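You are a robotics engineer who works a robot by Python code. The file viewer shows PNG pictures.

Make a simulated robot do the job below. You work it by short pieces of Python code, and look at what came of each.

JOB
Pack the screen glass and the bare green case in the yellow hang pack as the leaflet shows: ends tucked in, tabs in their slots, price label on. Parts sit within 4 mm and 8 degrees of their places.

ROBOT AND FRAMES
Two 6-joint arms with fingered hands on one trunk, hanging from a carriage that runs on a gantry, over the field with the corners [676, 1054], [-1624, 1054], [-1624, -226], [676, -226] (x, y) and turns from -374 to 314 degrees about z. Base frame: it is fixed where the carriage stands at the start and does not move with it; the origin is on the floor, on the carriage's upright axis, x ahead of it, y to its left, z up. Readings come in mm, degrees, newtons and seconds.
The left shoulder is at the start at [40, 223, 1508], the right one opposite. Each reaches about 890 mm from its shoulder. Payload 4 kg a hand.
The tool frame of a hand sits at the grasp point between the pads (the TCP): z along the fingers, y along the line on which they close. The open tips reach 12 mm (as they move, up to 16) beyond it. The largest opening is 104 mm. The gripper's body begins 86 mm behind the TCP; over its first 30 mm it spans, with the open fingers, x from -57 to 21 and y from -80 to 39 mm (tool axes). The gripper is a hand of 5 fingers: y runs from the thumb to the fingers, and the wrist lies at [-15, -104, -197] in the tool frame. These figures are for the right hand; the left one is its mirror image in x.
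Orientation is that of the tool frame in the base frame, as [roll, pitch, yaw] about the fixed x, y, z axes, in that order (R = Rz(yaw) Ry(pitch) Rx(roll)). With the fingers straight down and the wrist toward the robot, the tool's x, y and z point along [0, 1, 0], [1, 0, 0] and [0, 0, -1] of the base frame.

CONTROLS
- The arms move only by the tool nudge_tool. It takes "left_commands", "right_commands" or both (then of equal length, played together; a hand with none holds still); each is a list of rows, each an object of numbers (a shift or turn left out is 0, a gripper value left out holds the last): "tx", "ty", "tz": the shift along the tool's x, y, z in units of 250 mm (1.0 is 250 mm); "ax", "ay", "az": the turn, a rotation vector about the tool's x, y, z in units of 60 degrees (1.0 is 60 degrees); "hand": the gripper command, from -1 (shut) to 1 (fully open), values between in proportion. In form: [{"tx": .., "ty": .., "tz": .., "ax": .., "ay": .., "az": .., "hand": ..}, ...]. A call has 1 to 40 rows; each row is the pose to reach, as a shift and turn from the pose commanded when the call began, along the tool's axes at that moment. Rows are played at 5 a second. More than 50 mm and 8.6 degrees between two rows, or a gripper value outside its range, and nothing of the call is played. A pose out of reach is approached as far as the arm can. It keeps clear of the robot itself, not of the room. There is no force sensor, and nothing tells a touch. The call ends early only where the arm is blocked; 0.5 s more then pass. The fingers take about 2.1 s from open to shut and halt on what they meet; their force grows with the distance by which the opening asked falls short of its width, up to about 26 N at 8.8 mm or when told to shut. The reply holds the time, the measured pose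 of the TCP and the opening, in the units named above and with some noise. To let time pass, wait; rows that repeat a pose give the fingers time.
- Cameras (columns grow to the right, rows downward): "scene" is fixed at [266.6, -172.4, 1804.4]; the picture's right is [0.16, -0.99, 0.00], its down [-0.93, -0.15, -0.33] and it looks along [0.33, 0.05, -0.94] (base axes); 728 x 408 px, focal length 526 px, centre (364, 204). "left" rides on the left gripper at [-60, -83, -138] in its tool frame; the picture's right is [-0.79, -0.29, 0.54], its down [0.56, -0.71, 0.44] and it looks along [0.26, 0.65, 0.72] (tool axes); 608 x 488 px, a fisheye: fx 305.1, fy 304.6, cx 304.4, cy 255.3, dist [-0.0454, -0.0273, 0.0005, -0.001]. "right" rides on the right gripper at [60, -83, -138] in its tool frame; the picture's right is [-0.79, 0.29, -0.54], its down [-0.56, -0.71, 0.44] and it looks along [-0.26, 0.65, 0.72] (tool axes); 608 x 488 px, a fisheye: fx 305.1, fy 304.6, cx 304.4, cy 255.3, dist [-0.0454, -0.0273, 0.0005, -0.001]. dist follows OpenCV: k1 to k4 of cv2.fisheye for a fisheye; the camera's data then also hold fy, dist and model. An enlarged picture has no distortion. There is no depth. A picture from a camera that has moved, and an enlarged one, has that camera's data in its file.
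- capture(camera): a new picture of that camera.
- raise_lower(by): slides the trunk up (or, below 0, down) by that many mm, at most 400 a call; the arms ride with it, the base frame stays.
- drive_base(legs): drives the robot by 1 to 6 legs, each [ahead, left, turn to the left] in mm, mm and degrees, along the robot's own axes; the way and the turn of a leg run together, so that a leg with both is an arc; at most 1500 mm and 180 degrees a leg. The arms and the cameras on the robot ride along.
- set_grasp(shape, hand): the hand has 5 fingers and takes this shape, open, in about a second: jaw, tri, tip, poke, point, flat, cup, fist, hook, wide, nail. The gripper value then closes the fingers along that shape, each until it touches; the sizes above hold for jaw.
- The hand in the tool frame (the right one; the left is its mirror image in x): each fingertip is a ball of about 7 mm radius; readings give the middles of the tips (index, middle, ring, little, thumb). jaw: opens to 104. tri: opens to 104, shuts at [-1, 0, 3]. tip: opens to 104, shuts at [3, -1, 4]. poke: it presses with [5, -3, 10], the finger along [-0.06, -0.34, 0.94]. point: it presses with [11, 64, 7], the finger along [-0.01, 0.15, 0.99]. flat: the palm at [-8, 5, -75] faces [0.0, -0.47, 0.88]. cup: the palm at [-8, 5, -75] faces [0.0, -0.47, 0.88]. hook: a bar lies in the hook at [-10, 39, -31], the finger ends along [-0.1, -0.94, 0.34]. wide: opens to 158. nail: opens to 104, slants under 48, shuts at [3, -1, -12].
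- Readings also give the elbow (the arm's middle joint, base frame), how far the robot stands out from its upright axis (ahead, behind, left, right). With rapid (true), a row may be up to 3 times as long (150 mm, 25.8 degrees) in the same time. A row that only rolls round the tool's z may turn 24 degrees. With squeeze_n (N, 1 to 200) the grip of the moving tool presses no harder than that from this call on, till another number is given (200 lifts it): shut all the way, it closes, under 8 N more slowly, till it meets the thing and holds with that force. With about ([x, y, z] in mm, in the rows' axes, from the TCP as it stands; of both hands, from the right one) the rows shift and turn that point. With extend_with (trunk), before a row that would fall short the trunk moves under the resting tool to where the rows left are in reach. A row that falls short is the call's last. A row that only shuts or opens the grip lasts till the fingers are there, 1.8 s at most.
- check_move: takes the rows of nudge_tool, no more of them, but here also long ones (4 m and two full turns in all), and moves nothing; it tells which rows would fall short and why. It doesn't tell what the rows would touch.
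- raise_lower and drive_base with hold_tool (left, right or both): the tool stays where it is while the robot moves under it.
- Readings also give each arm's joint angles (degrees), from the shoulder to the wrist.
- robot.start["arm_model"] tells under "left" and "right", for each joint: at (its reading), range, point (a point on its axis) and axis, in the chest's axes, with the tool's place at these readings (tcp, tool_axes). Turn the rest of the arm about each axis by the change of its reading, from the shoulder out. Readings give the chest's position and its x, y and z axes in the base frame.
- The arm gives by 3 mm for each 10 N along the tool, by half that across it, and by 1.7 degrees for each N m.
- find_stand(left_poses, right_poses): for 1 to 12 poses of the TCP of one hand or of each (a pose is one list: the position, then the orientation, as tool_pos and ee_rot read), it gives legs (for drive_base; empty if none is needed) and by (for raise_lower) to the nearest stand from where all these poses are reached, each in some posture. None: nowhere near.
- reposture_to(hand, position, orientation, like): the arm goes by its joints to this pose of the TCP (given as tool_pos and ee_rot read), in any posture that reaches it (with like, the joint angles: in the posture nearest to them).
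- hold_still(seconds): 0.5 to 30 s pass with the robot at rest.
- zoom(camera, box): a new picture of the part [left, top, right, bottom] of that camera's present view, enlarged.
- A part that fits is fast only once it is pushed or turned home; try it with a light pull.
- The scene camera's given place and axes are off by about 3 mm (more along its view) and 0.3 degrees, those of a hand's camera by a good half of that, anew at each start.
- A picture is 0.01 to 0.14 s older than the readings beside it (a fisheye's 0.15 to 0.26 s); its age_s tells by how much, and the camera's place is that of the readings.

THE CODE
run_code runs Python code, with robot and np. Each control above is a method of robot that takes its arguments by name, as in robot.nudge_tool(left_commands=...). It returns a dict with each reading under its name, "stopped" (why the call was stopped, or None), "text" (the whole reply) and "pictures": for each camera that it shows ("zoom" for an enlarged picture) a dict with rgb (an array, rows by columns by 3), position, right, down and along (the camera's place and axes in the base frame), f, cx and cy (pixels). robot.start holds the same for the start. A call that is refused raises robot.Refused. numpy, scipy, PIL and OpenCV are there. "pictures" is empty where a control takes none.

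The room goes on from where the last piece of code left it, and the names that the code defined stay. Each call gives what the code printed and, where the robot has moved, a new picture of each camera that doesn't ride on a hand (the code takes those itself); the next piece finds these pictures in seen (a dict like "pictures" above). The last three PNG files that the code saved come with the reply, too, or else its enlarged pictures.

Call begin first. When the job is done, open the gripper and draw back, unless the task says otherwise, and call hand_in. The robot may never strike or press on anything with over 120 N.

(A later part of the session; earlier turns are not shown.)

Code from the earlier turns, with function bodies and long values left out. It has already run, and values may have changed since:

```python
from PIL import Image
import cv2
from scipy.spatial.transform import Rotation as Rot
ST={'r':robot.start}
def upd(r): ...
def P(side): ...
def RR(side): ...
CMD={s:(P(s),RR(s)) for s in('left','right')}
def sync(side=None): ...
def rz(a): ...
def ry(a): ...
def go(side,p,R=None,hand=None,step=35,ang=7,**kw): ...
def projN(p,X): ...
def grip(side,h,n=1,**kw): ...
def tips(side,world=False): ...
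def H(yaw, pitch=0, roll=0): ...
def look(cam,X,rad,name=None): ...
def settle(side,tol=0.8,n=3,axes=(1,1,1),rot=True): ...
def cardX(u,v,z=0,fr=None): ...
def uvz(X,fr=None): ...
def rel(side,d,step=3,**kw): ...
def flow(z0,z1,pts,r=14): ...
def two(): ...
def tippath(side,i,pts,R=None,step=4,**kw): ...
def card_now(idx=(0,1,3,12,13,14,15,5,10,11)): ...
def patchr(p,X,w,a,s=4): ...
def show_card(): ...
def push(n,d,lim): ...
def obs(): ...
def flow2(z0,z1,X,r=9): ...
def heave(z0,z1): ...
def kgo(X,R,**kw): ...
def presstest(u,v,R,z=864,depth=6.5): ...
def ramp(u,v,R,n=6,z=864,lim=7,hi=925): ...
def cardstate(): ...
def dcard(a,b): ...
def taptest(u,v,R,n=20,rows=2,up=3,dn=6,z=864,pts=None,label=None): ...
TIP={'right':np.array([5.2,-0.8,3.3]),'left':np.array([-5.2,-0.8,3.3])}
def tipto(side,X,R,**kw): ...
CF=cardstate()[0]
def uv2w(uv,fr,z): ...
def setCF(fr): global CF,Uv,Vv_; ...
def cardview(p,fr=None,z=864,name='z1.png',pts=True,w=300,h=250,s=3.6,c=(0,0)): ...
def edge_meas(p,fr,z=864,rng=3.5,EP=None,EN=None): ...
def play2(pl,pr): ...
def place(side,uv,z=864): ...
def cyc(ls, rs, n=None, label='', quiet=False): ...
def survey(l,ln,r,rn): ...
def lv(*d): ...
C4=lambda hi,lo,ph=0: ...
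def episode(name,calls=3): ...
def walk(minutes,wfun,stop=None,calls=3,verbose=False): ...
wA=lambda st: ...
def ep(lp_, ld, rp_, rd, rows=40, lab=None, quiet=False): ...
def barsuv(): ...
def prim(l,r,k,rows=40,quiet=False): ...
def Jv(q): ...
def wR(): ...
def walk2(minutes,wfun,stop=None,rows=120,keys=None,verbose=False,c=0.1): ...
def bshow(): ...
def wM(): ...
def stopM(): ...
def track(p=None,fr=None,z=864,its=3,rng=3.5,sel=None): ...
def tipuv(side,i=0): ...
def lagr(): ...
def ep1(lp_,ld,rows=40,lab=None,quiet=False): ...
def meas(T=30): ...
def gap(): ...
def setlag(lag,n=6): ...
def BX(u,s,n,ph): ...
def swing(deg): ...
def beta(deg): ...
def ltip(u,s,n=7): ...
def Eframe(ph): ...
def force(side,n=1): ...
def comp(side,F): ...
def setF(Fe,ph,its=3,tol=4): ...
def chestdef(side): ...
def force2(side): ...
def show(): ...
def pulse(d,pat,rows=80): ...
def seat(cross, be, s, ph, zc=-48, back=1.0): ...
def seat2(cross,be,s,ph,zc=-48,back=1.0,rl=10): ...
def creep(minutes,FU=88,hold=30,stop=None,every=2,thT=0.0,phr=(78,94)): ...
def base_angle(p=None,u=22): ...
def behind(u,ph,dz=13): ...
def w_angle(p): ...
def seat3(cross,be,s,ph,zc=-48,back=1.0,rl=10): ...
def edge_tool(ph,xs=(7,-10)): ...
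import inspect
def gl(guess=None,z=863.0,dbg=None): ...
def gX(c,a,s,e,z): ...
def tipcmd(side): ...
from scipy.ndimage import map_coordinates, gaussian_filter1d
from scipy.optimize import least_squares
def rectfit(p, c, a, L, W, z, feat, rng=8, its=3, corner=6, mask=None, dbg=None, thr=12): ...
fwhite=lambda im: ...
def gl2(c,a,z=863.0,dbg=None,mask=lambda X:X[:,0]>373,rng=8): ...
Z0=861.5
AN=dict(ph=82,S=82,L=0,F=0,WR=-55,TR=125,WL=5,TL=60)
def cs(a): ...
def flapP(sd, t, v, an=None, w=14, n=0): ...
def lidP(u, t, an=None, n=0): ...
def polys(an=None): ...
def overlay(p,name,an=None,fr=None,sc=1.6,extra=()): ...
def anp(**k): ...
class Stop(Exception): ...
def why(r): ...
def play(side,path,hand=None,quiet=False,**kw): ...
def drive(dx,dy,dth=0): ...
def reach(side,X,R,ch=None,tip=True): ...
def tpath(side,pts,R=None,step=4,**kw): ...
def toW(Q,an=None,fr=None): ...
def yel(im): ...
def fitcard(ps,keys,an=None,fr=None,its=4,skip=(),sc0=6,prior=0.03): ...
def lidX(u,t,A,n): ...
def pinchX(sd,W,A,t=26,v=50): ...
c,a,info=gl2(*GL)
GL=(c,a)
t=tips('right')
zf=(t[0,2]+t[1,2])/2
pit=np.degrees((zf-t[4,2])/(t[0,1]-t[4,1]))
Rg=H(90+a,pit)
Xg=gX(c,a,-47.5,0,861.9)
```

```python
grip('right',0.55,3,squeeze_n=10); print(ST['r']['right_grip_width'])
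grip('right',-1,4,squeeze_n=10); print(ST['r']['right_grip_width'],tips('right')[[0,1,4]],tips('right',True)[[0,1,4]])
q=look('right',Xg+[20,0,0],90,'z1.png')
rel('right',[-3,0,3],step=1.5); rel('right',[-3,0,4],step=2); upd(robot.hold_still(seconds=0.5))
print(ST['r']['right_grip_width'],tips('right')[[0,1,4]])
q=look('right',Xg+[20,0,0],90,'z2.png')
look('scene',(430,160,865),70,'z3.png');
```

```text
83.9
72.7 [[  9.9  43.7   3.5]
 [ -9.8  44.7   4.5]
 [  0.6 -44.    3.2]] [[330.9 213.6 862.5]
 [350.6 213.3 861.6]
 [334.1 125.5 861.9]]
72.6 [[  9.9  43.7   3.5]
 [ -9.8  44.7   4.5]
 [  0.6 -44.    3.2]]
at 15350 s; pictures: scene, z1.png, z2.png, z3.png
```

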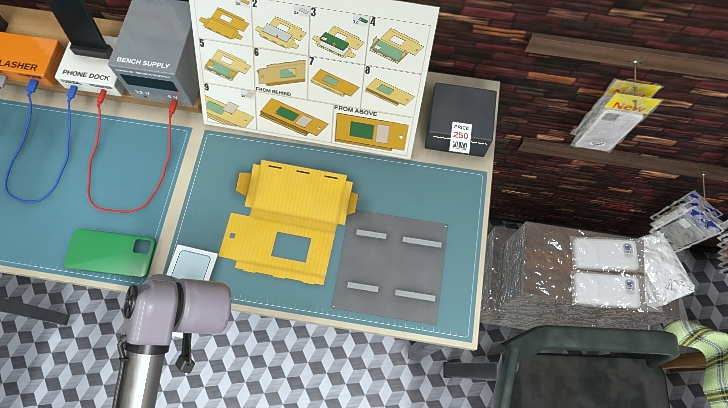

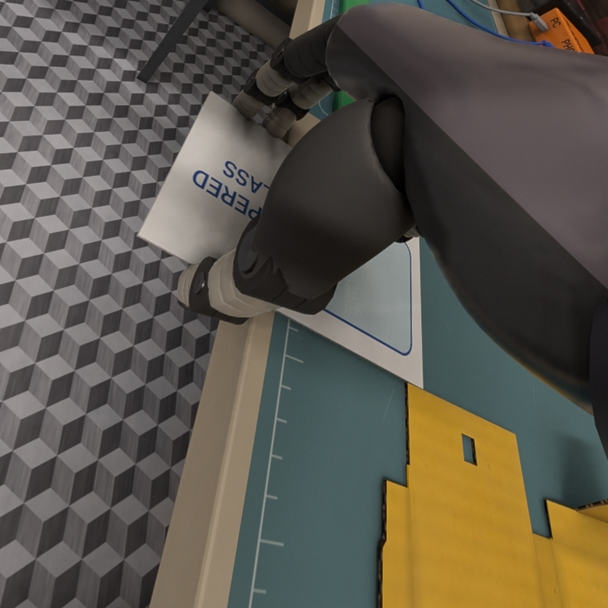

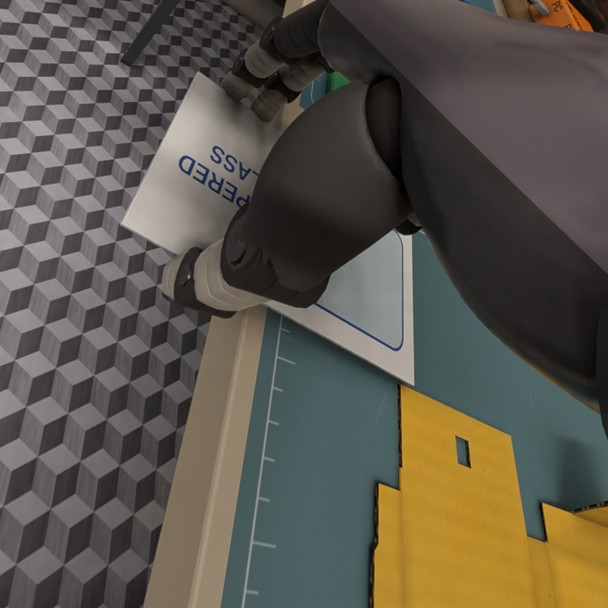

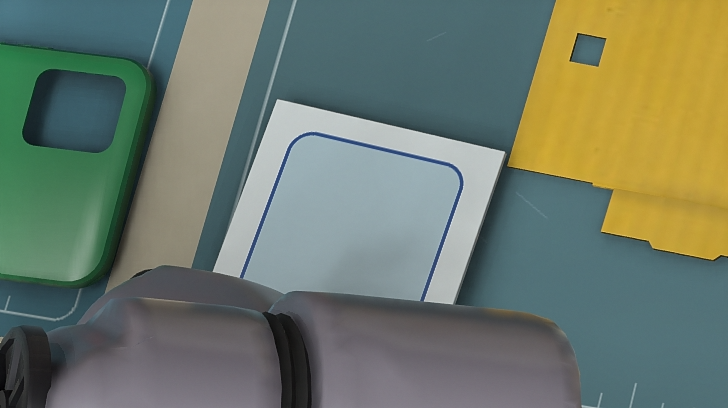

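```python
def rect3(ps,c,R,L,W,feat,rng=6,its=4,corner=6,thr=12,dbg=None,pri=(0.05,)*6,mask=None):
    pts=[];ns=[]
    for s in np.arange(-L/2+corner,L/2-corner+.1,3): pts+=[(s,W/2,0),(s,-W/2,0)]; ns+=[(0,1,0),(0,-1,0)]
    for s in np.arange(-W/2+corner,W/2-corner+.1,2): pts+=[(L/2,s,0),(-L/2,s,0)]; ns+=[(1,0,0),(-1,0,0)]
    pts=np.array(pts,float);ns=np.array(ns,float); c=np.array(c,float); Fs=[feat(p['rgb'].astype(float)) for p in ps]; xt=np.zeros(6)
    for it in range(its):
        t=np.arange(-rng,rng+.01,0.25); As=[];ds=[];pp_=[]
        Q=c+(pts[:,None,:]+ns[:,None,:]*t[None,:,None])@R.as_matrix().T
        for p,F in zip(ps,Fs):
            m=projN(p,Q); v=map_coordinates(F,[m[...,1],m[...,0]],order=1,mode='constant',cval=np.nan)
            g=np.nan_to_num(-gaussian_filter1d(v,2,axis=1,order=1)*4); i=g.argmax(1); ok=(g.max(1)>thr)&(i>0)&(i<len(t)-1)
            if mask is not None: ok&=mask(pts)
            ray=R.inv().apply(c+R.apply(pts)-p['position']); k=(ray*ns).sum(1)/ray[:,2]
            N=ns.copy(); N[:,2]=-k
            A=np.c_[N,np.cross(pts,N)*np.pi/180]; As.append(A[ok]); ds.append(t[i][ok]); pp_.append(m[np.arange(len(i)),i][ok])
        A=np.concatenate(As); d=np.concatenate(ds)
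        x=least_squares(lambda x:np.r_[A@x-d,(x+xt)*np.array(pri)],np.zeros(6),loss='cauchy',f_scale=max(0.4,rng/5)).x; xt+=x
        c=c+R.apply(x[:3]); R=R*Rot.from_rotvec(np.radians(x[3:])); rng=max(2.5,rng/1.6)
    if dbg:
        ims=[]
        for p,m in zip(ps,pp_):
            im=p['rgb'].copy(); X=c+R.apply([(L/2,W/2,0),(L/2,-W/2,0),(-L/2,-W/2,0),(-L/2,W/2,0)])
            cv2.polylines(im,[np.round(projN(p,X)*8).astype(np.int32)],True,(255,0,255),1,cv2.LINE_AA,3)
            for q in m: cv2.circle(im,(int(round(q[0])),int(round(q[1]))),1,(255,0,0),-1)
            ims.append(np.pad(im,((0,max(0,620-im.shape[0])),(0,0),(0,0)))[:620])
        Image.fromarray(np.concatenate(ims,1)).save(dbg)
    return c,R,[len(x) for x in ds],round(float(np.median(np.abs(A@x-d))),2)
GT=(Rg.inv().apply(np.r_[c,863.0]-(Xg-Rg.apply(TIP['right']))),Rg.inv()*rz(a))   # glass top face in the tool frame
print(GT[0])
rel('right',[0,2,12],step=3); rel('right',[70,4,6],step=8); upd(robot.hold_still(seconds=0.5))
def held(side,T): return P(side)+RR(side).apply(T[0]),RR(side)*T[1]
cg,Rgl=held('right',GT); q=look('right',cg,110); ps=look('scene',cg,110)
c1,R1,n,e=rect3([q,ps],cg,Rgl,156.3,77.0,fwhite,dbg='z1.png'); print(cg,c1,R1.as_euler('xyz',degrees=True),n,e,ST['r']['right_grip_width'])
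```

```text
[-48.    0.    2.6]
[450.1 172.3 887.8] [449.9 173.1 883.2] [-0.8  0.1 -4.4] [109, 78] 0.19 72.6
at 15354 s; pictures: scene, z1.png
```

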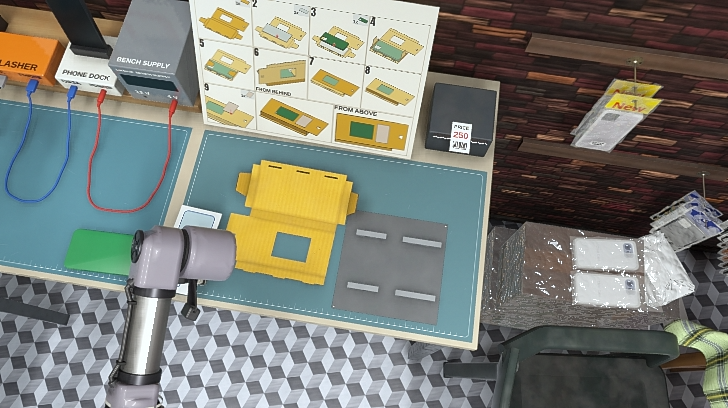

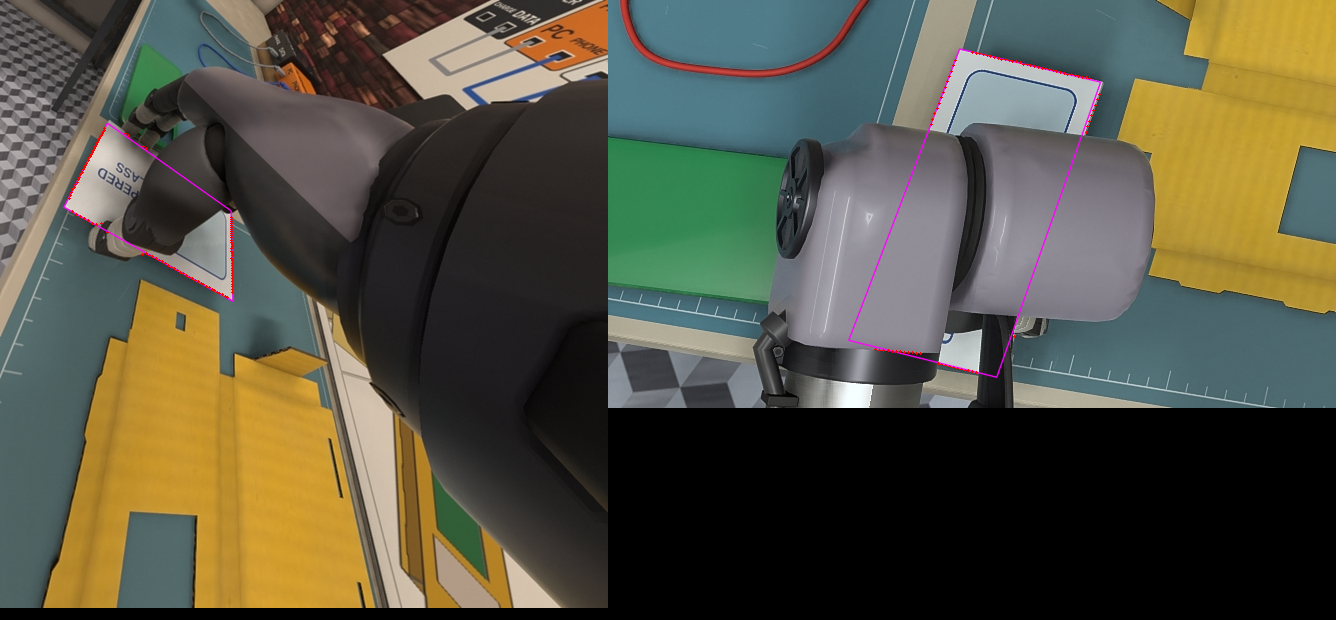

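```python
GT=(RR('right').inv().apply(c1+[0,0,2.5]-P('right')),RR('right').inv()*R1); print(GT[0])
TIP['right']=GT[0].copy()
def glassR(head): return rz(head)*GT[1].inv()
flat=anp(ph=0)
Xt=toW((-3.75,49.75,0),flat)[0]; Rt=glassR(CF[1]-90); print(Xt,Rt.as_euler('xyz',degrees=True))
X0=tipcmd('right'); R0=CMD['right'][1]
tipto('right',X0+[10,0,45],R0,step=10,quiet=True)
tipto('right',np.r_[Xt[:2],932],Rt,step=14,ang=4.5); settle('right')
cg,Rgl=held('right',GT); q=look('right',cg+[0,20,0],90); ps=look('scene',cg-[0,0,30],130)
c1,R1,n,e=rect3([q,ps],cg,Rgl,156.3,77.0,fwhite,dbg='z1.png'); print(cg,c1,R1.as_euler('xyz',degrees=True),n,e,ST['r']['right_grip_width'])
```

```text
[-47.8   0.8   4.7]
[591.5  -1.7 861.5] [178.6   0.4  88.6]
right pos [590.2  47.8 938.5] rot [178.4   0.6  88.7] w 72.6 err [-1.5  1.7  2.1] J [ 16.1   2.5   0.   88.1   1.2 -65.6   1. ] t 15359.8
[592.   -1.8 932.1] [591.5  -2.5 925.8] [  0.8  -1.2 -91.8] [103, 112] 0.25 72.6
at 15360 s; pictures: scene, z1.png
```

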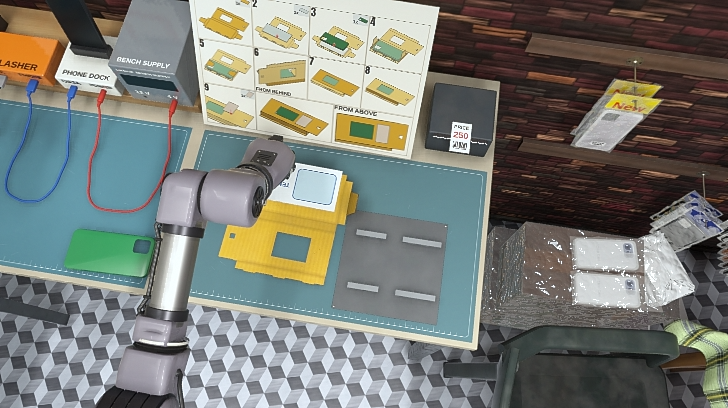

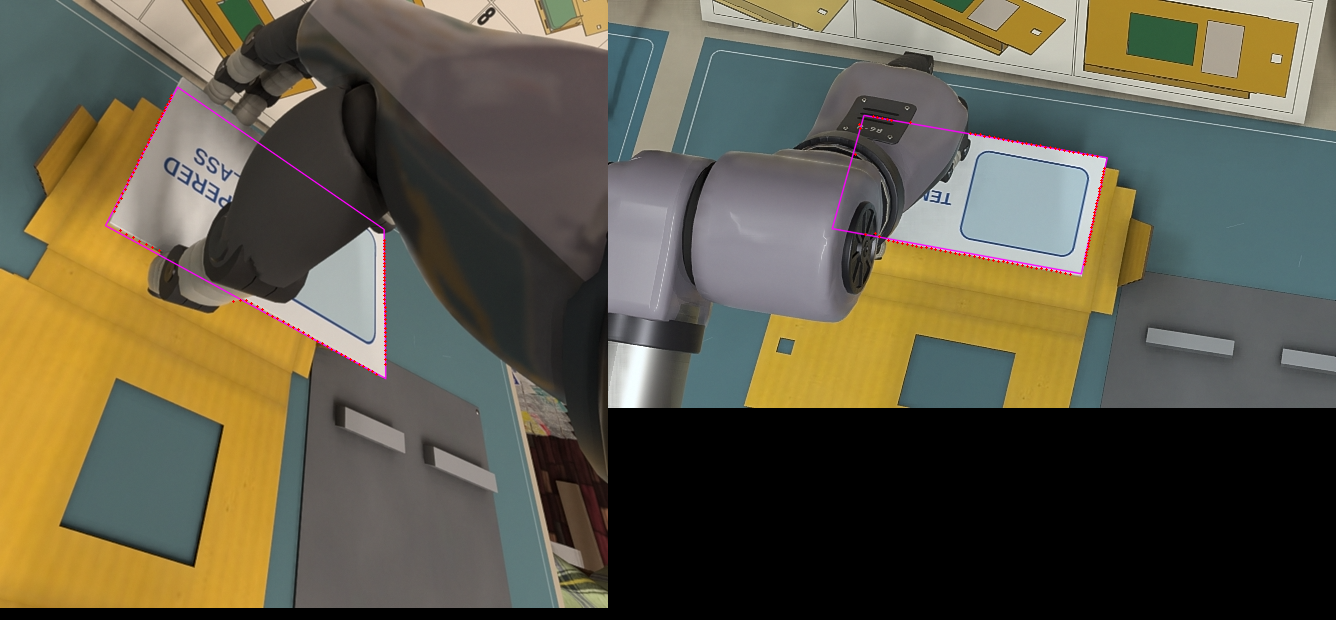

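```python
T=tips('right',True)
def marks(p,name,Xs,sc=1):
    im=p['rgb'].copy()
    for X in Xs:
        m=projN(p,np.array(X,float)[None])[0]; r=7*p['f']/np.linalg.norm(X-p['position']); cv2.circle(im,(int(m[0]),int(m[1])),int(r),(255,0,0),1); cv2.circle(im,(int(m[0]),int(m[1])),1,(255,0,0),-1)
    X=cg+Rgl.apply([(78,38.3,0),(78,-38.3,0),(-78,-38.3,0),(-78,38.3,0)]); XX=np.concatenate([np.linspace(X[i],X[(i+1)%4],12) for i in range(4)])
    cv2.polylines(im,[np.round(projN(p,XX)).astype(np.int32)],True,(255,0,255),1)
    Image.fromarray(im).save(name)
marks(look('right',T[4],30),'z1.png',T[[0,1,4]]); marks(look('right',T[0],35),'z2.png',T[[0,1,4]])
```

```text
at 15360 s; pictures: z1.png, z2.png
```

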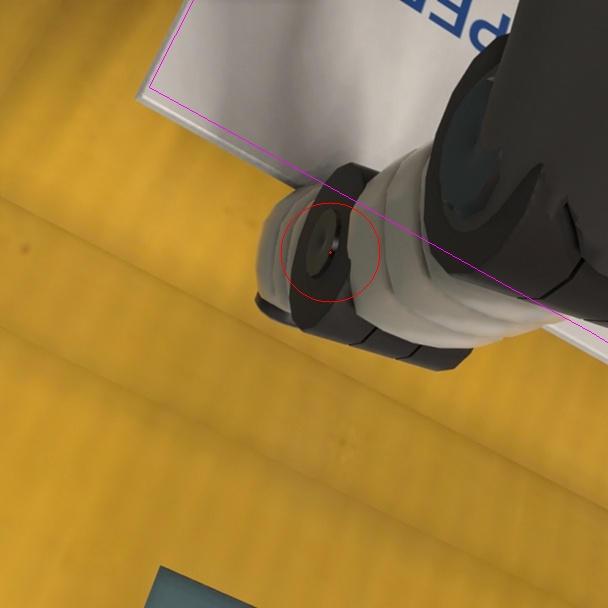

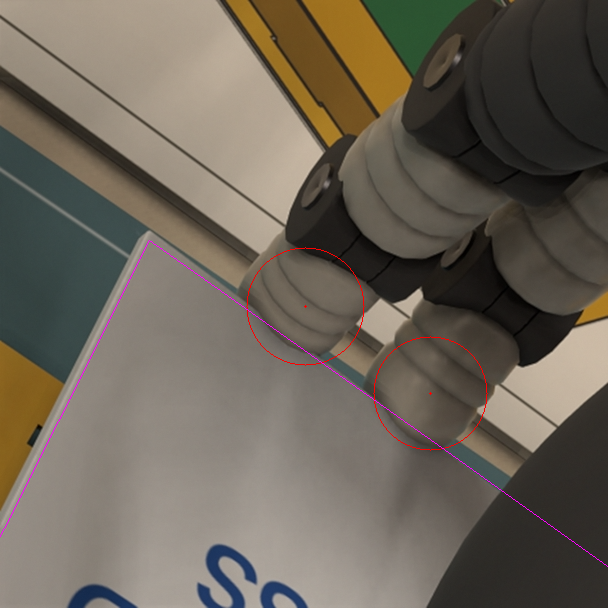

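```python
T=tips('right',True); dzb=T[[0,1,4],2].mean()-tipcmd('right')[2]; print(T[[0,1,4]],dzb)
tipto('right',np.r_[Xt[:2],897],Rt,step=8,quiet=True); tipto('right',np.r_[Xt[:2],871.0-dzb],Rt,step=2.5,quiet=True); settle('right',0.6)
print(tips('right',True)[[0,1,4]])
ps=look('scene',(560,-20,868),120); 
d,f=fitcard([ps],['x','y','a','S','ph'],an=anp(ph=1,S=14),skip=('WL','TL','B')); 
cg,Rgl=held('right',GT)
c2,a2,info=rectfit(ps,cg,CF[1]-90,156.6,77.4,cg[2],lambda im:im[...,2],rng=4); print(cg,c2,a2,info,'uv',uvz(np.r_[c2,0],f)[:2],a2+90-f[1])
GP=[(-82,11,2.3),(74.5,11,2.3),(74.5,88.5,2.3),(-82,88.5,2.3)]
overlay(ps,'z1.png',d,f,extra=[[(u,v,cg[2]-Z0) for u,v,_ in GP]])
q=look('right',cg+[0,40,0],70); overlay(q,'z2.png',d,f,extra=[[(u,v,cg[2]-Z0) for u,v,_ in GP]])
```

```text
[[636.   55.  933.9]
 [636.6  35.3 933.2]
 [548.1  47.4 931.9]] 0.9791010369980313
[[635.3  54.6 871.7]
 [635.9  34.9 870.8]
 [546.1  46.2 869.6]]
fit [540.8  -3.7] -0.83 {'ph': -0.5, 'S': 3.5, 'L': 0.0, 'F': -0.9, 'WR': -1.7, 'TR': 62.4, 'WL': 6.8, 'TL': 61.5, 'tilt': 0.0} n 169 med 0.36
[591.2  -2.2 869.8] [587.8  -3.9] -91.72224352843455 {'f': (33, 0.0), 'b': (0, -1.5), 'l': (32, 0.3), 'r': (39, 0.2)} uv [-0.5 47. ] -0.8951531123774776
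at 15365 s; pictures: scene, z1.png, z2.png
```

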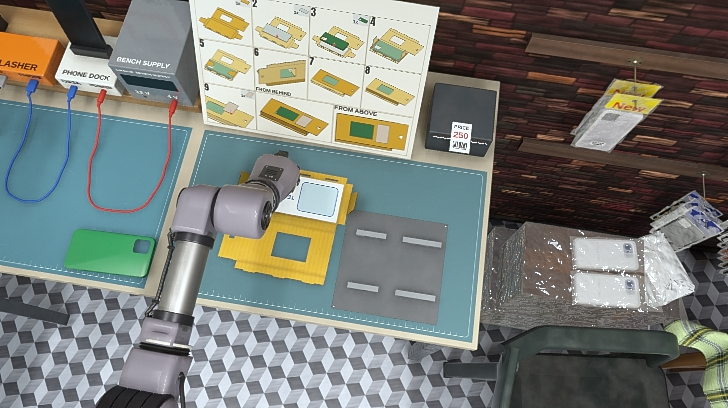

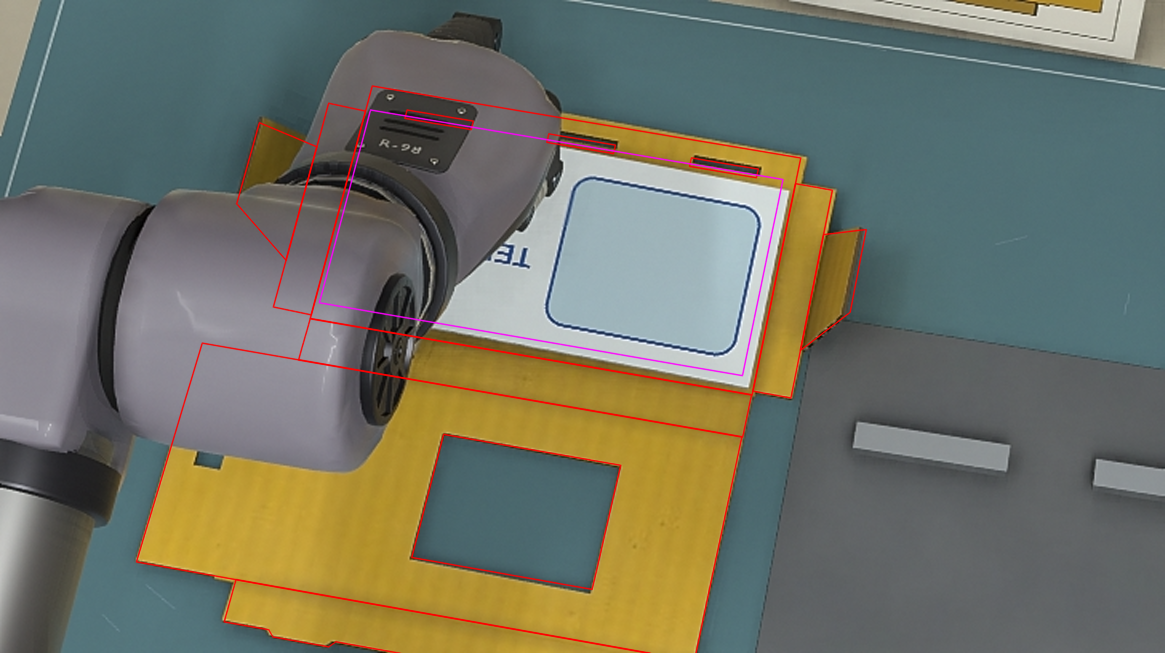

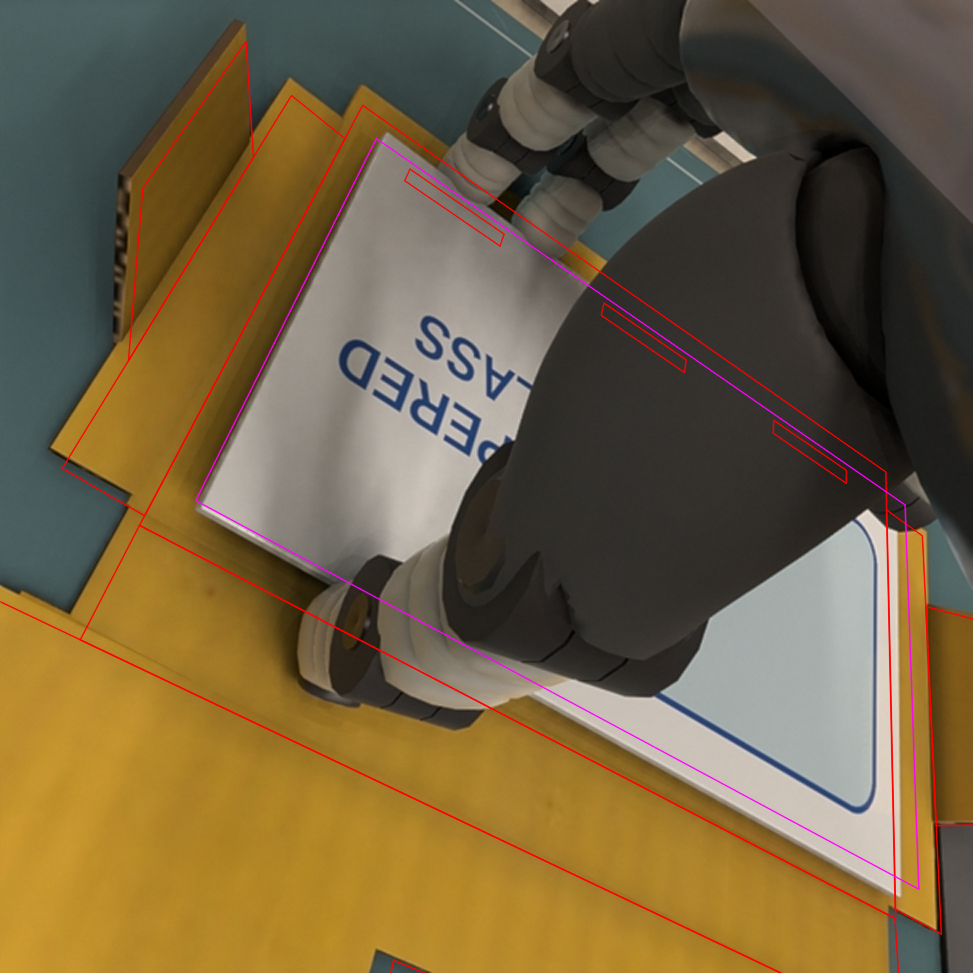

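```python
src=inspect.getsource(fitcard)
src=src.replace("SD=[]","SD=[];VAL=[]").replace("    def unpack(x):","""        im=p['rgb'].astype(int); teal=(im[...,1]>im[...,0]+12)&(im[...,2]>im[...,0]+8)&(im[...,2]>0.8*im[...,1])&(im[...,0]<140)
        VAL.append(distance_transform_edt(~teal))
    def unpack(x):""")
src=src.replace("for p in ps:\n            M=","for p,val in zip(ps,VAL):\n            M=")
src=src.replace("mode='nearest')<2.3))","mode='nearest')<2.3)&(map_coordinates(val,[m[:,1],m[:,0]],order=0,mode='nearest')<max(5,12/1.6**it)))")
exec(src); FITSRC=src
X=tipcmd('right'); tipto('right',X+[0,0,3],Rt,step=1.5,quiet=True); upd(robot.hold_still(seconds=0.5))
def meas_glass(z=865.3,an=None,mask=lambda X:X[:,1]<-10):
    ps=look('scene',(565,-15,868),110)
    d,f=fitcard([ps],['x','y','a','S','ph','WR','TR'],an=anp(ph=1,S=12) if an is None else an,sc0=3)
    c2,a2,info=rectfit(ps,toW((-3,49,0),flat,f)[0],f[1]-90,156.2,77.0,z,lambda im:im[...,2],rng=5,mask=mask); uv=uvz(np.r_[c2,0],f)[:2]; print(info,'uv',uv,'ang',round(a2+90-f[1],2))
    overlay(ps,'z1.png',d,f,extra=[[(u,v,z-Z0) for u,v,_ in GP]])
    return d,f,uv,a2+90-f[1]
d,f,uv,da=meas_glass(); print(tips('right',True)[[0,1,4]])
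```

```text
fit [540.7  -3.9] -1.58 {'ph': 1.3, 'S': 6.3, 'L': 0.0, 'F': -0.9, 'WR': 1.9, 'TR': 63.2, 'WL': 6.8, 'TL': 61.5, 'tilt': 0.0} n 153 med 0.24
{'f': (33, -0.0), 'b': (0, None), 'l': (14, 0.8), 'r': (22, 0.5)} uv [-1.6 47.4] ang 0.59
[[634.6  54.3 873.3]
 [635.2  34.6 872.4]
 [545.4  45.9 871.2]]
at 15367 s; pictures: scene, z1.png
```

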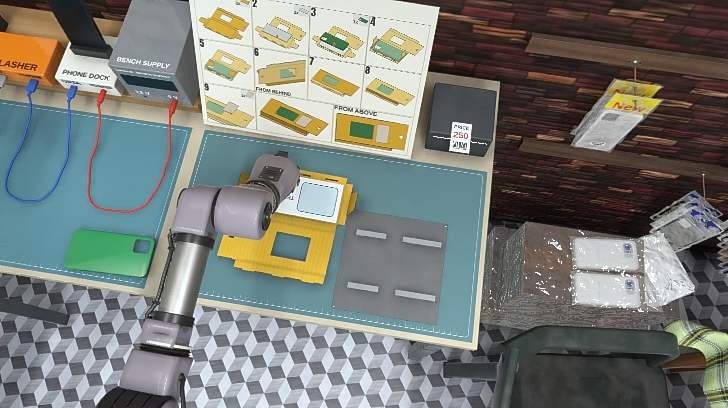

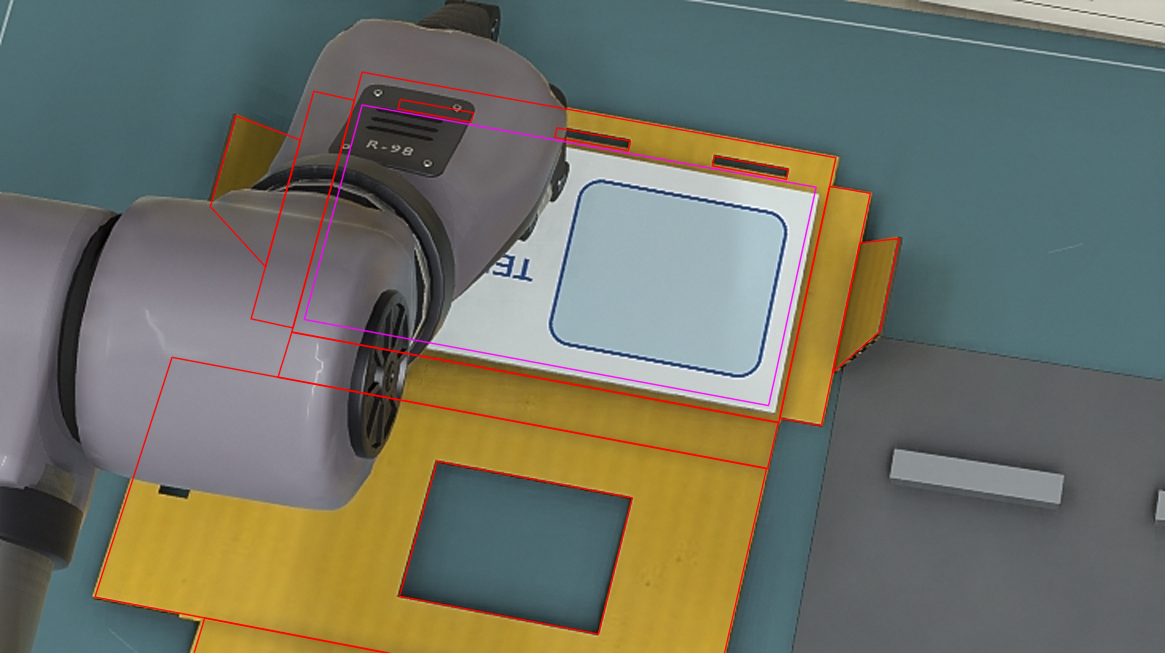

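```python
X=tipcmd('right'); tipto('right',X+[0,0,2],Rt,step=1,quiet=True); tipto('right',X+[3.0,2.2,2],Rt,step=1,quiet=True); settle('right',0.6)
d,f,uv,da=meas_glass(z=866); print(tips('right',True)[[0,1,4]])
```

```text
fit [540.9  -3.7] -1.63 {'ph': 0.3, 'S': 10.5, 'L': 0.0, 'F': -0.9, 'WR': 1.0, 'TR': 60.2, 'WL': 6.8, 'TL': 61.5, 'tilt': 0.0} n 151 med 0.23
{'f': (33, -0.0), 'b': (0, None), 'l': (14, 0.6), 'r': (21, 0.5)} uv [-4.8 51.9] ang 0.27
[[638.9  57.7 875.9]
 [639.5  38.  875. ]
 [550.1  49.5 874.9]]
at 15370 s; pictures: scene, z1.png
```

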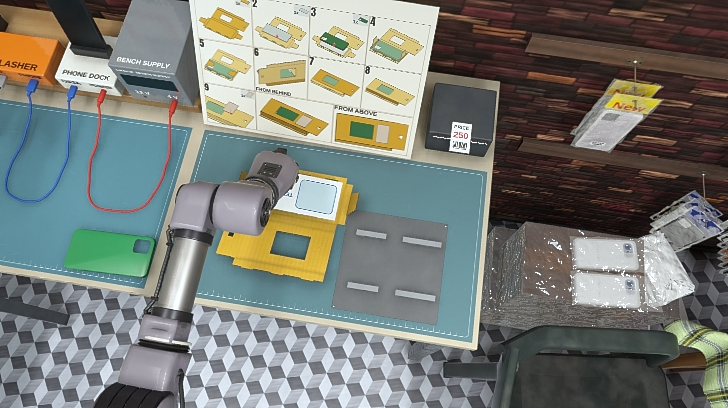

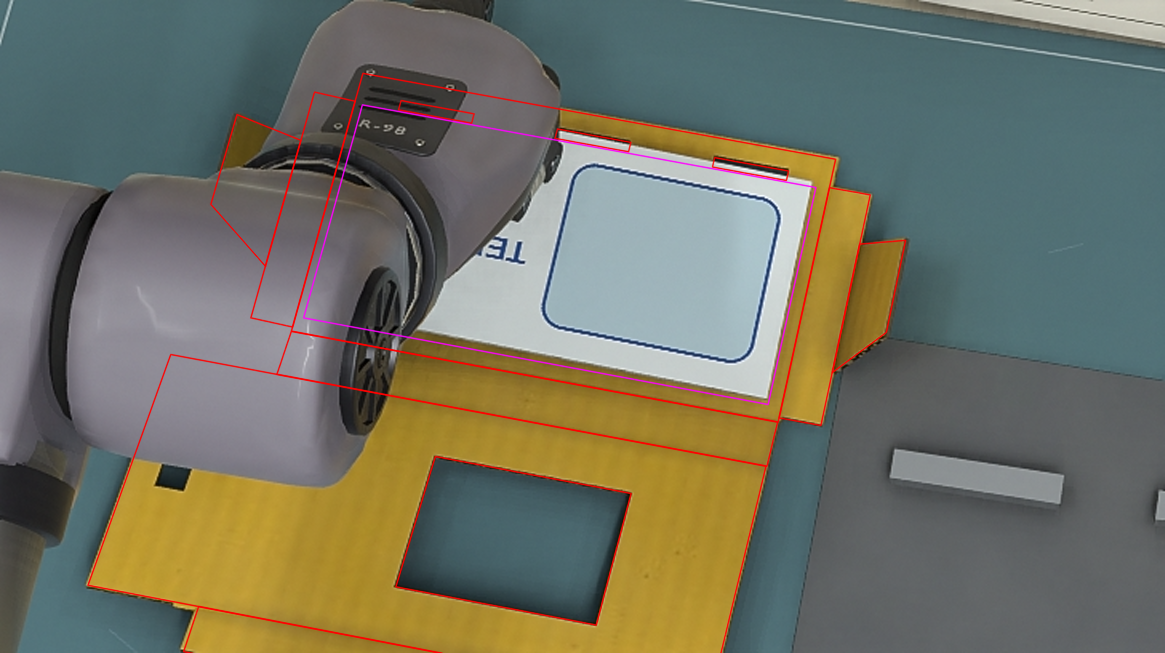

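```python
X=tipcmd('right'); tipto('right',X+[-2.2,-1.2,-2],Rt,step=1,quiet=True); upd(robot.hold_still(seconds=0.5))
d,f,uv,da=meas_glass(z=865.5); print(tips('right',True)[[0,1,4]])
```

```text
fit [540.9  -3.8] -1.62 {'ph': 0.7, 'S': 10.9, 'L': 0.0, 'F': -0.9, 'WR': 0.8, 'TR': 60.6, 'WL': 6.8, 'TL': 61.5, 'tilt': 0.0} n 153 med 0.24
{'f': (33, 0.0), 'b': (0, None), 'l': (17, 0.7), 'r': (22, 0.5)} uv [-2.3 49.9] ang 0.38
[[636.4  54.3 874.9]
 [637.   34.6 874. ]
 [549.   45.8 873.5]]
at 15372 s; pictures: scene, z1.png
```

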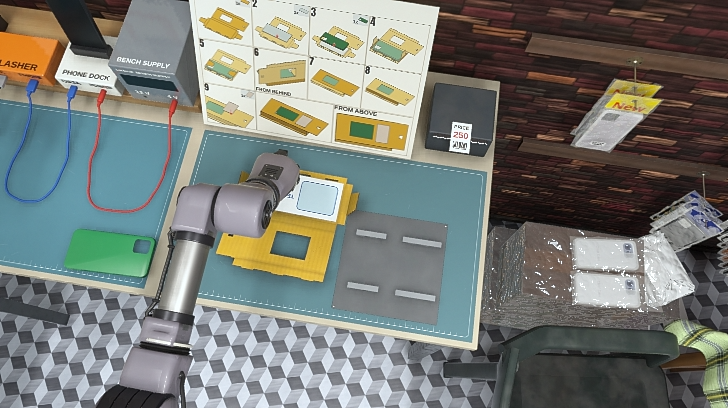

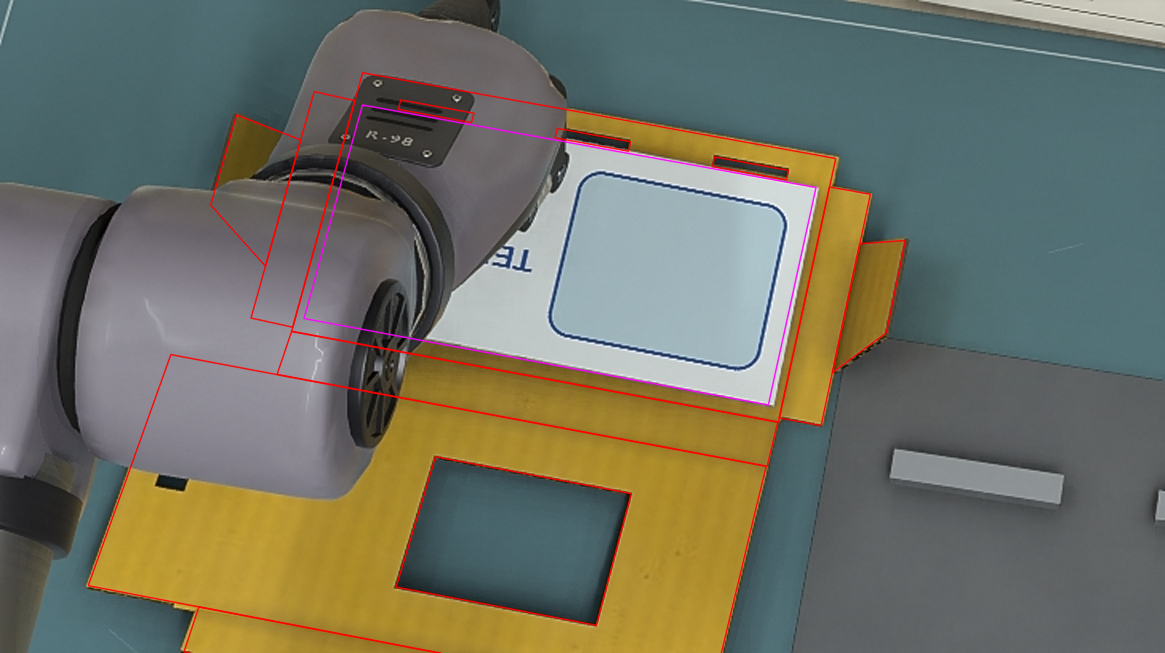

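```python
X=tipcmd('right'); tipto('right',X+[0,1.2,-1],Rt,step=1,quiet=True)
grip('right',0.62,4); print(ST['r']['right_grip_width'])
q=look('right',toW((-40,50,3),flat)[0],70,'z2.png')
grip('right',0.8,2)
rel('right',[0,0,12],step=3)
d,f,uv,da=meas_glass(z=864.5)
q=look('right',toW((-40,50,3),flat)[0],70); overlay(q,'z3.png',d,f,extra=[[(u,v,3) for u,v,_ in GP]])
```

```text
86.4
fit [537.2  -3.8] 0.55 {'ph': -0.3, 'S': 10.1, 'L': 0.0, 'F': -0.9, 'WR': -0.4, 'TR': 61.6, 'WL': 6.8, 'TL': 61.5, 'tilt': 0.0} n 144 med 0.2
{'f': (33, 0.0), 'b': (0, None), 'l': (21, 0.2), 'r': (21, 0.3)} uv [-3.7 50.9] ang -0.18
at 15377 s; pictures: scene, z2.png, z1.png, z3.png
```

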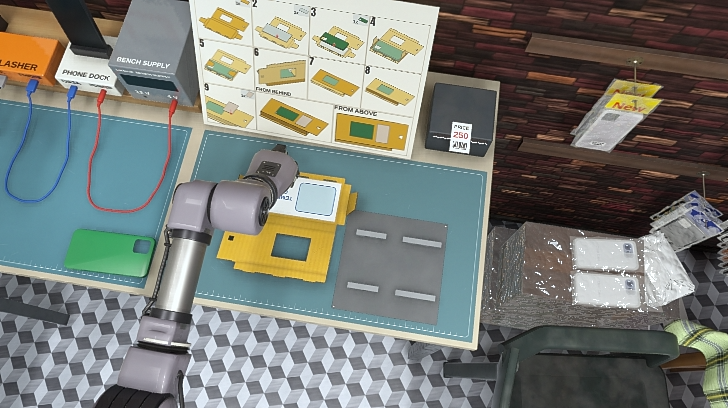

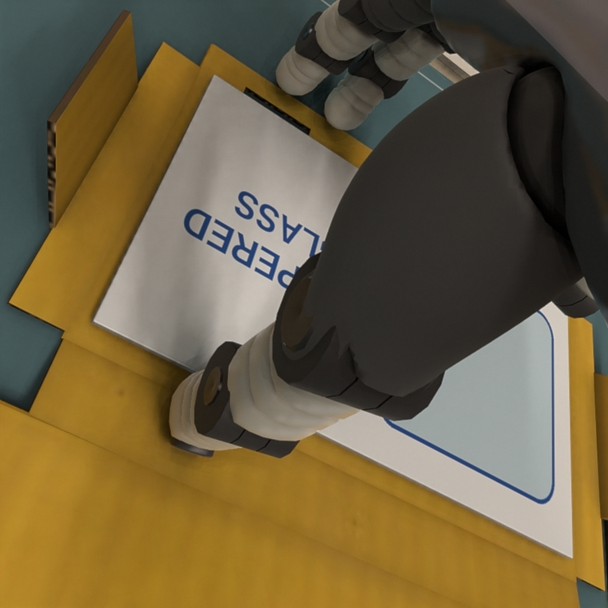

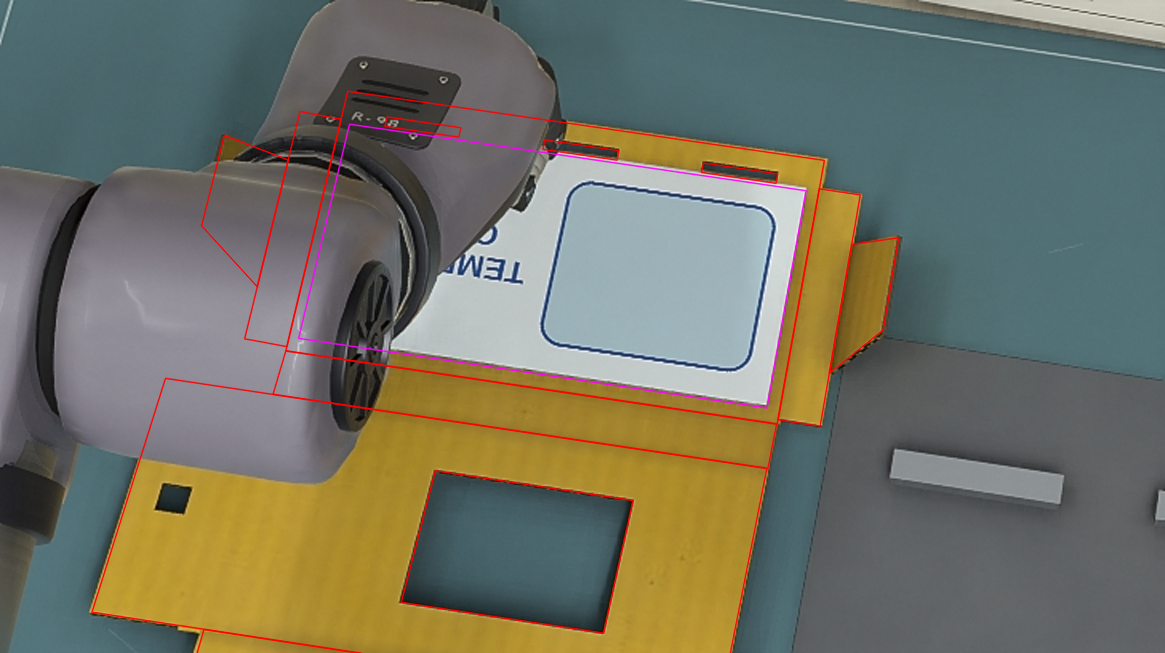

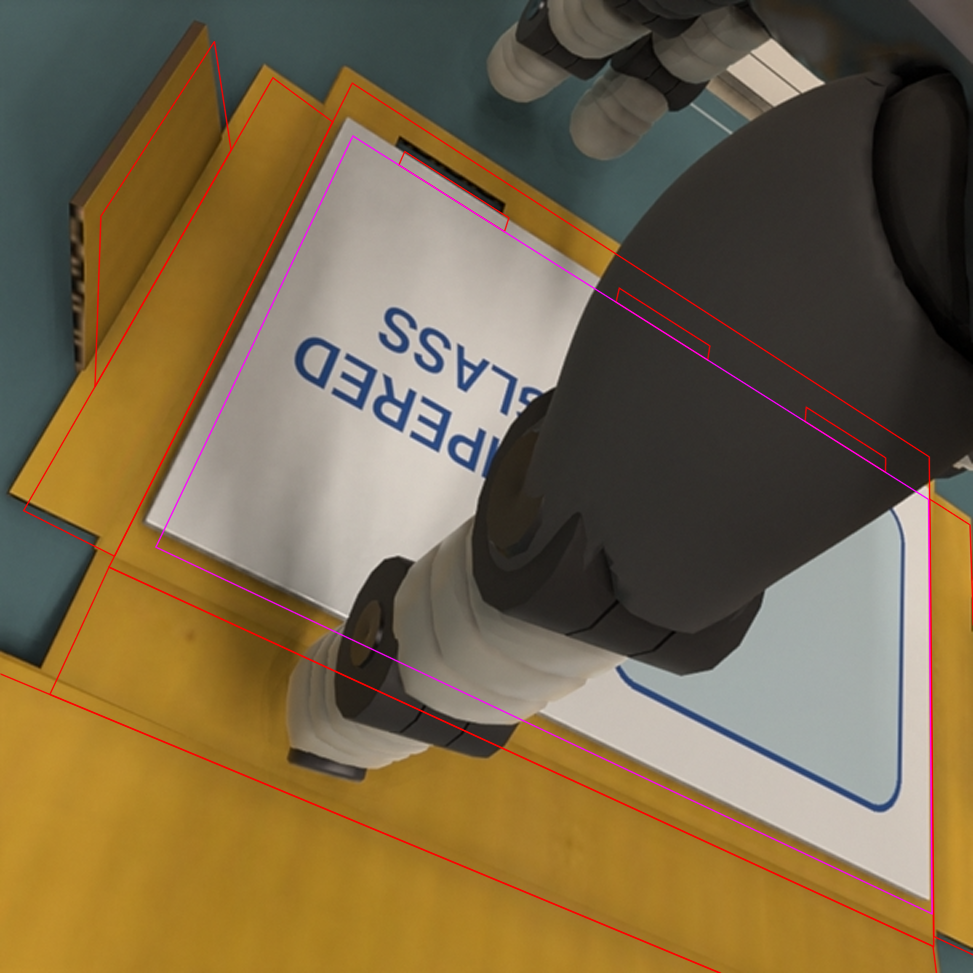

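```python
TIP['right']=np.array([-0.5,0,3.5])
rel('right',[0,0,60],step=12)
go('right',[470,110,1030],H(0,0))
drive(0,250)
AN.update(d); setCF(f)
d,f,uv,da=meas_glass(z=864.5,an=anp(),mask=None); AN.update(d); setCF(f)
fgreen=lambda im:(im[...,1]-0.5*im[...,0]-0.5*im[...,2])*2
ps=look('scene',(427,320,870),115)
cc,ac,info=rectfit(ps,(427,320),-90,152,76,868,fgreen,corner=14,dbg='z2.png',thr=8); print(cc,ac,info)
```

```text
right pos [ 469.7  108.6 1031.2] rot [179.7  -0.2  90. ] w 92.0 err [-0.3 -1.4  1.2] J [  4.1 -11.    0.  122.8  -9.1 -89.1  -5.8] t 15379.6
['robot x, y, heading: [11.2, 595.9, -0.3]', 'chest position: [10.4, 596.9, 1407.1]'] []
left pos [ 465.2  794.5 1093.5] rot [160.2   0.2  14.8] w 0.1 err [0. 0. 0.] J [ 11.2  28.5   0.  119.1  80.9 -87.9 -43.3] t 15381.7
right pos [ 469.5  363.6 1030.6] rot [179.9  -0.3  89.6] w 92.0 err [0. 0. 0.] J [  4.3 -10.9   0.  122.6  -9.  -89.4  -5.7] t 15381.7
fit [537.1  -3.8] 0.6 {'ph': -0.1, 'S': 10.6, 'L': 0.0, 'F': -0.9, 'WR': -0.4, 'TR': 61.5, 'WL': 6.8, 'TL': 61.5, 'tilt': 0.0} n 204 med 0.21
{'f': (33, 0.3), 'b': (33, 0.3), 'l': (49, 0.2), 'r': (49, 0.3)} uv [-4. 51.] ang -0.16
[423.4 316.6] -87.65210205710405 {'f': (0, 2.3), 'b': (25, 0.2), 'l': (42, -0.2), 'r': (42, -0.3)}
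at 15382 s; pictures: scene, z1.png, z2.png
```

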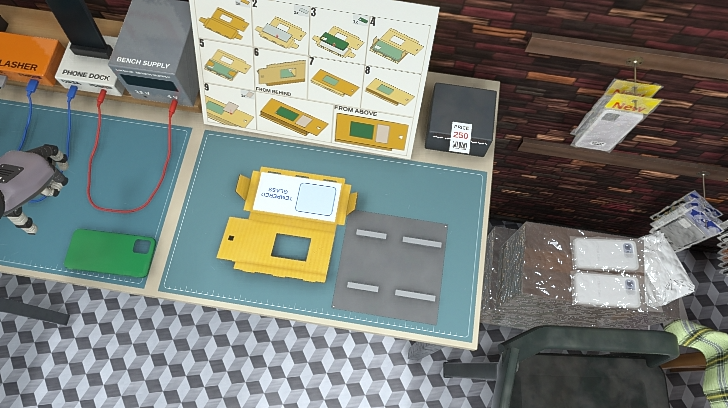

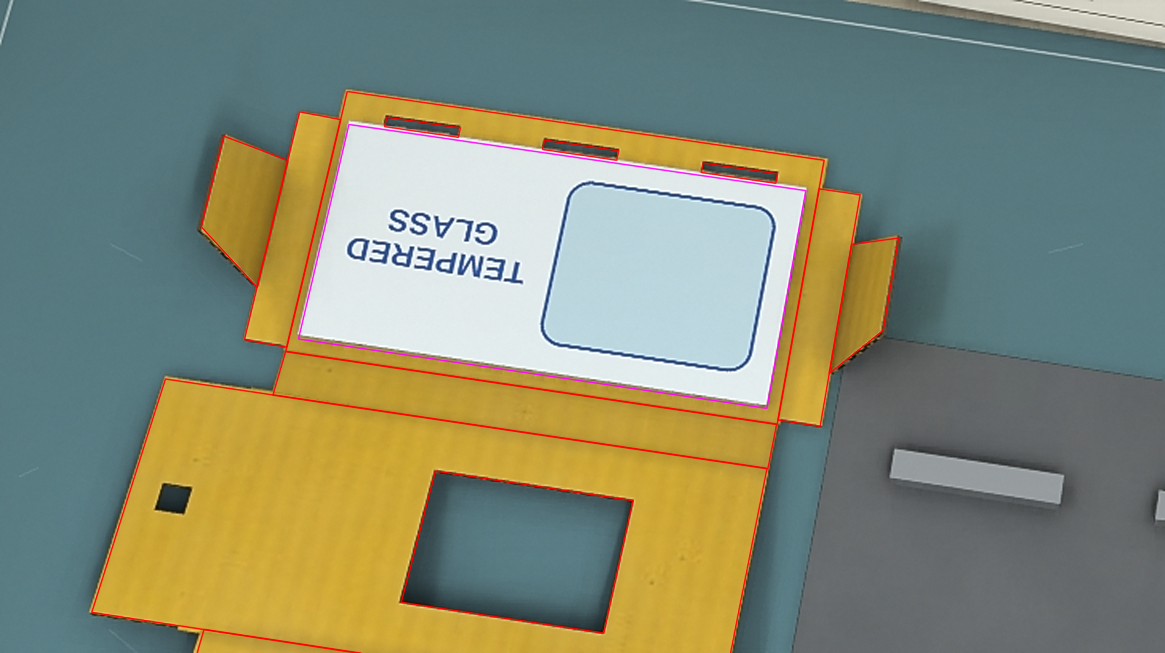

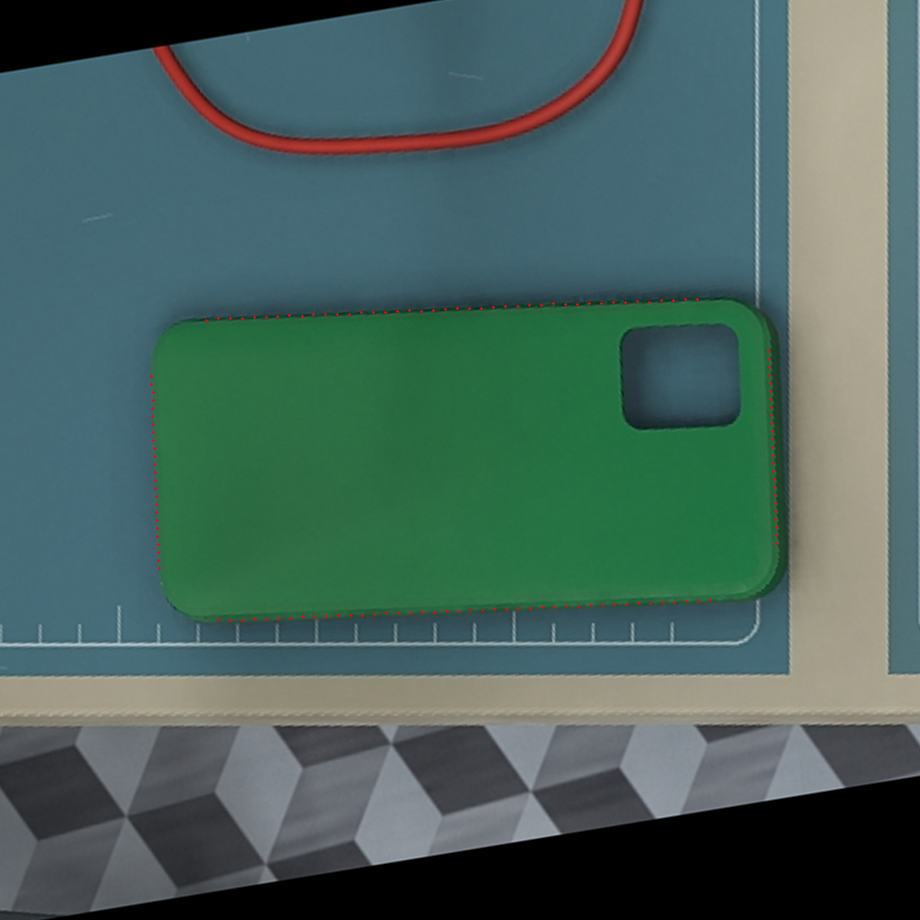

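```python
CF_glass=(uv,da)
Rc=H(ac+90,0.7); Xc=np.r_[cc[0],cc[1]-0.7,870.7]; print(reach('right',Xc,Rc))
grip('right',0.85,2,squeeze_n=8)
tipto('right',Xc+[0,0,50],Rc); tipto('right',Xc+[0,0,14],Rc,step=10,quiet=True); settle('right'); tipto('right',Xc,Rc,step=3,quiet=True); settle('right',0.7)
print(tips('right',True)[[0,1,4]])
look('right',Xc,70,'z1.png')
grip('right',0.55,2); grip('right',-1,4,squeeze_n=8); print(ST['r']['right_grip_width'],tips('right',True)[[0,1,4]])
CT=(Rc.inv().apply(np.r_[cc[0],cc[1]-0.7,868]-CMD['right'][0]),Rc.inv()*rz(ac))
rel('right',[0,0,12],step=3); upd(robot.hold_still(seconds=0.5)); print(ST['r']['right_grip_width'])
look('right',Xc+[0,0,10],70,'z2.png'); look('scene',Xc,110,'z3.png');
```

```text
([-12, 3, 0, 109, 4, -59, -2], 0.0)
right pos [425.  316.6 926.1] rot [179.4   0.1  92.5] w 94.4 err [1.7 0.2 1.9] J [-11.1   3.3   0.  117.3   4.2 -68.6  -1.3] t 15383.6
[[478.9 330.  870.8]
 [479.4 309.5 871.2]
 [368.5 315.  871.1]]
66.6 [[465.3 327.7 875.3]
 [466.  309.  876.1]
 [383.2 314.8 875. ]]
57.2
at 15392 s; pictures: scene, z1.png, z2.png, z3.png
```

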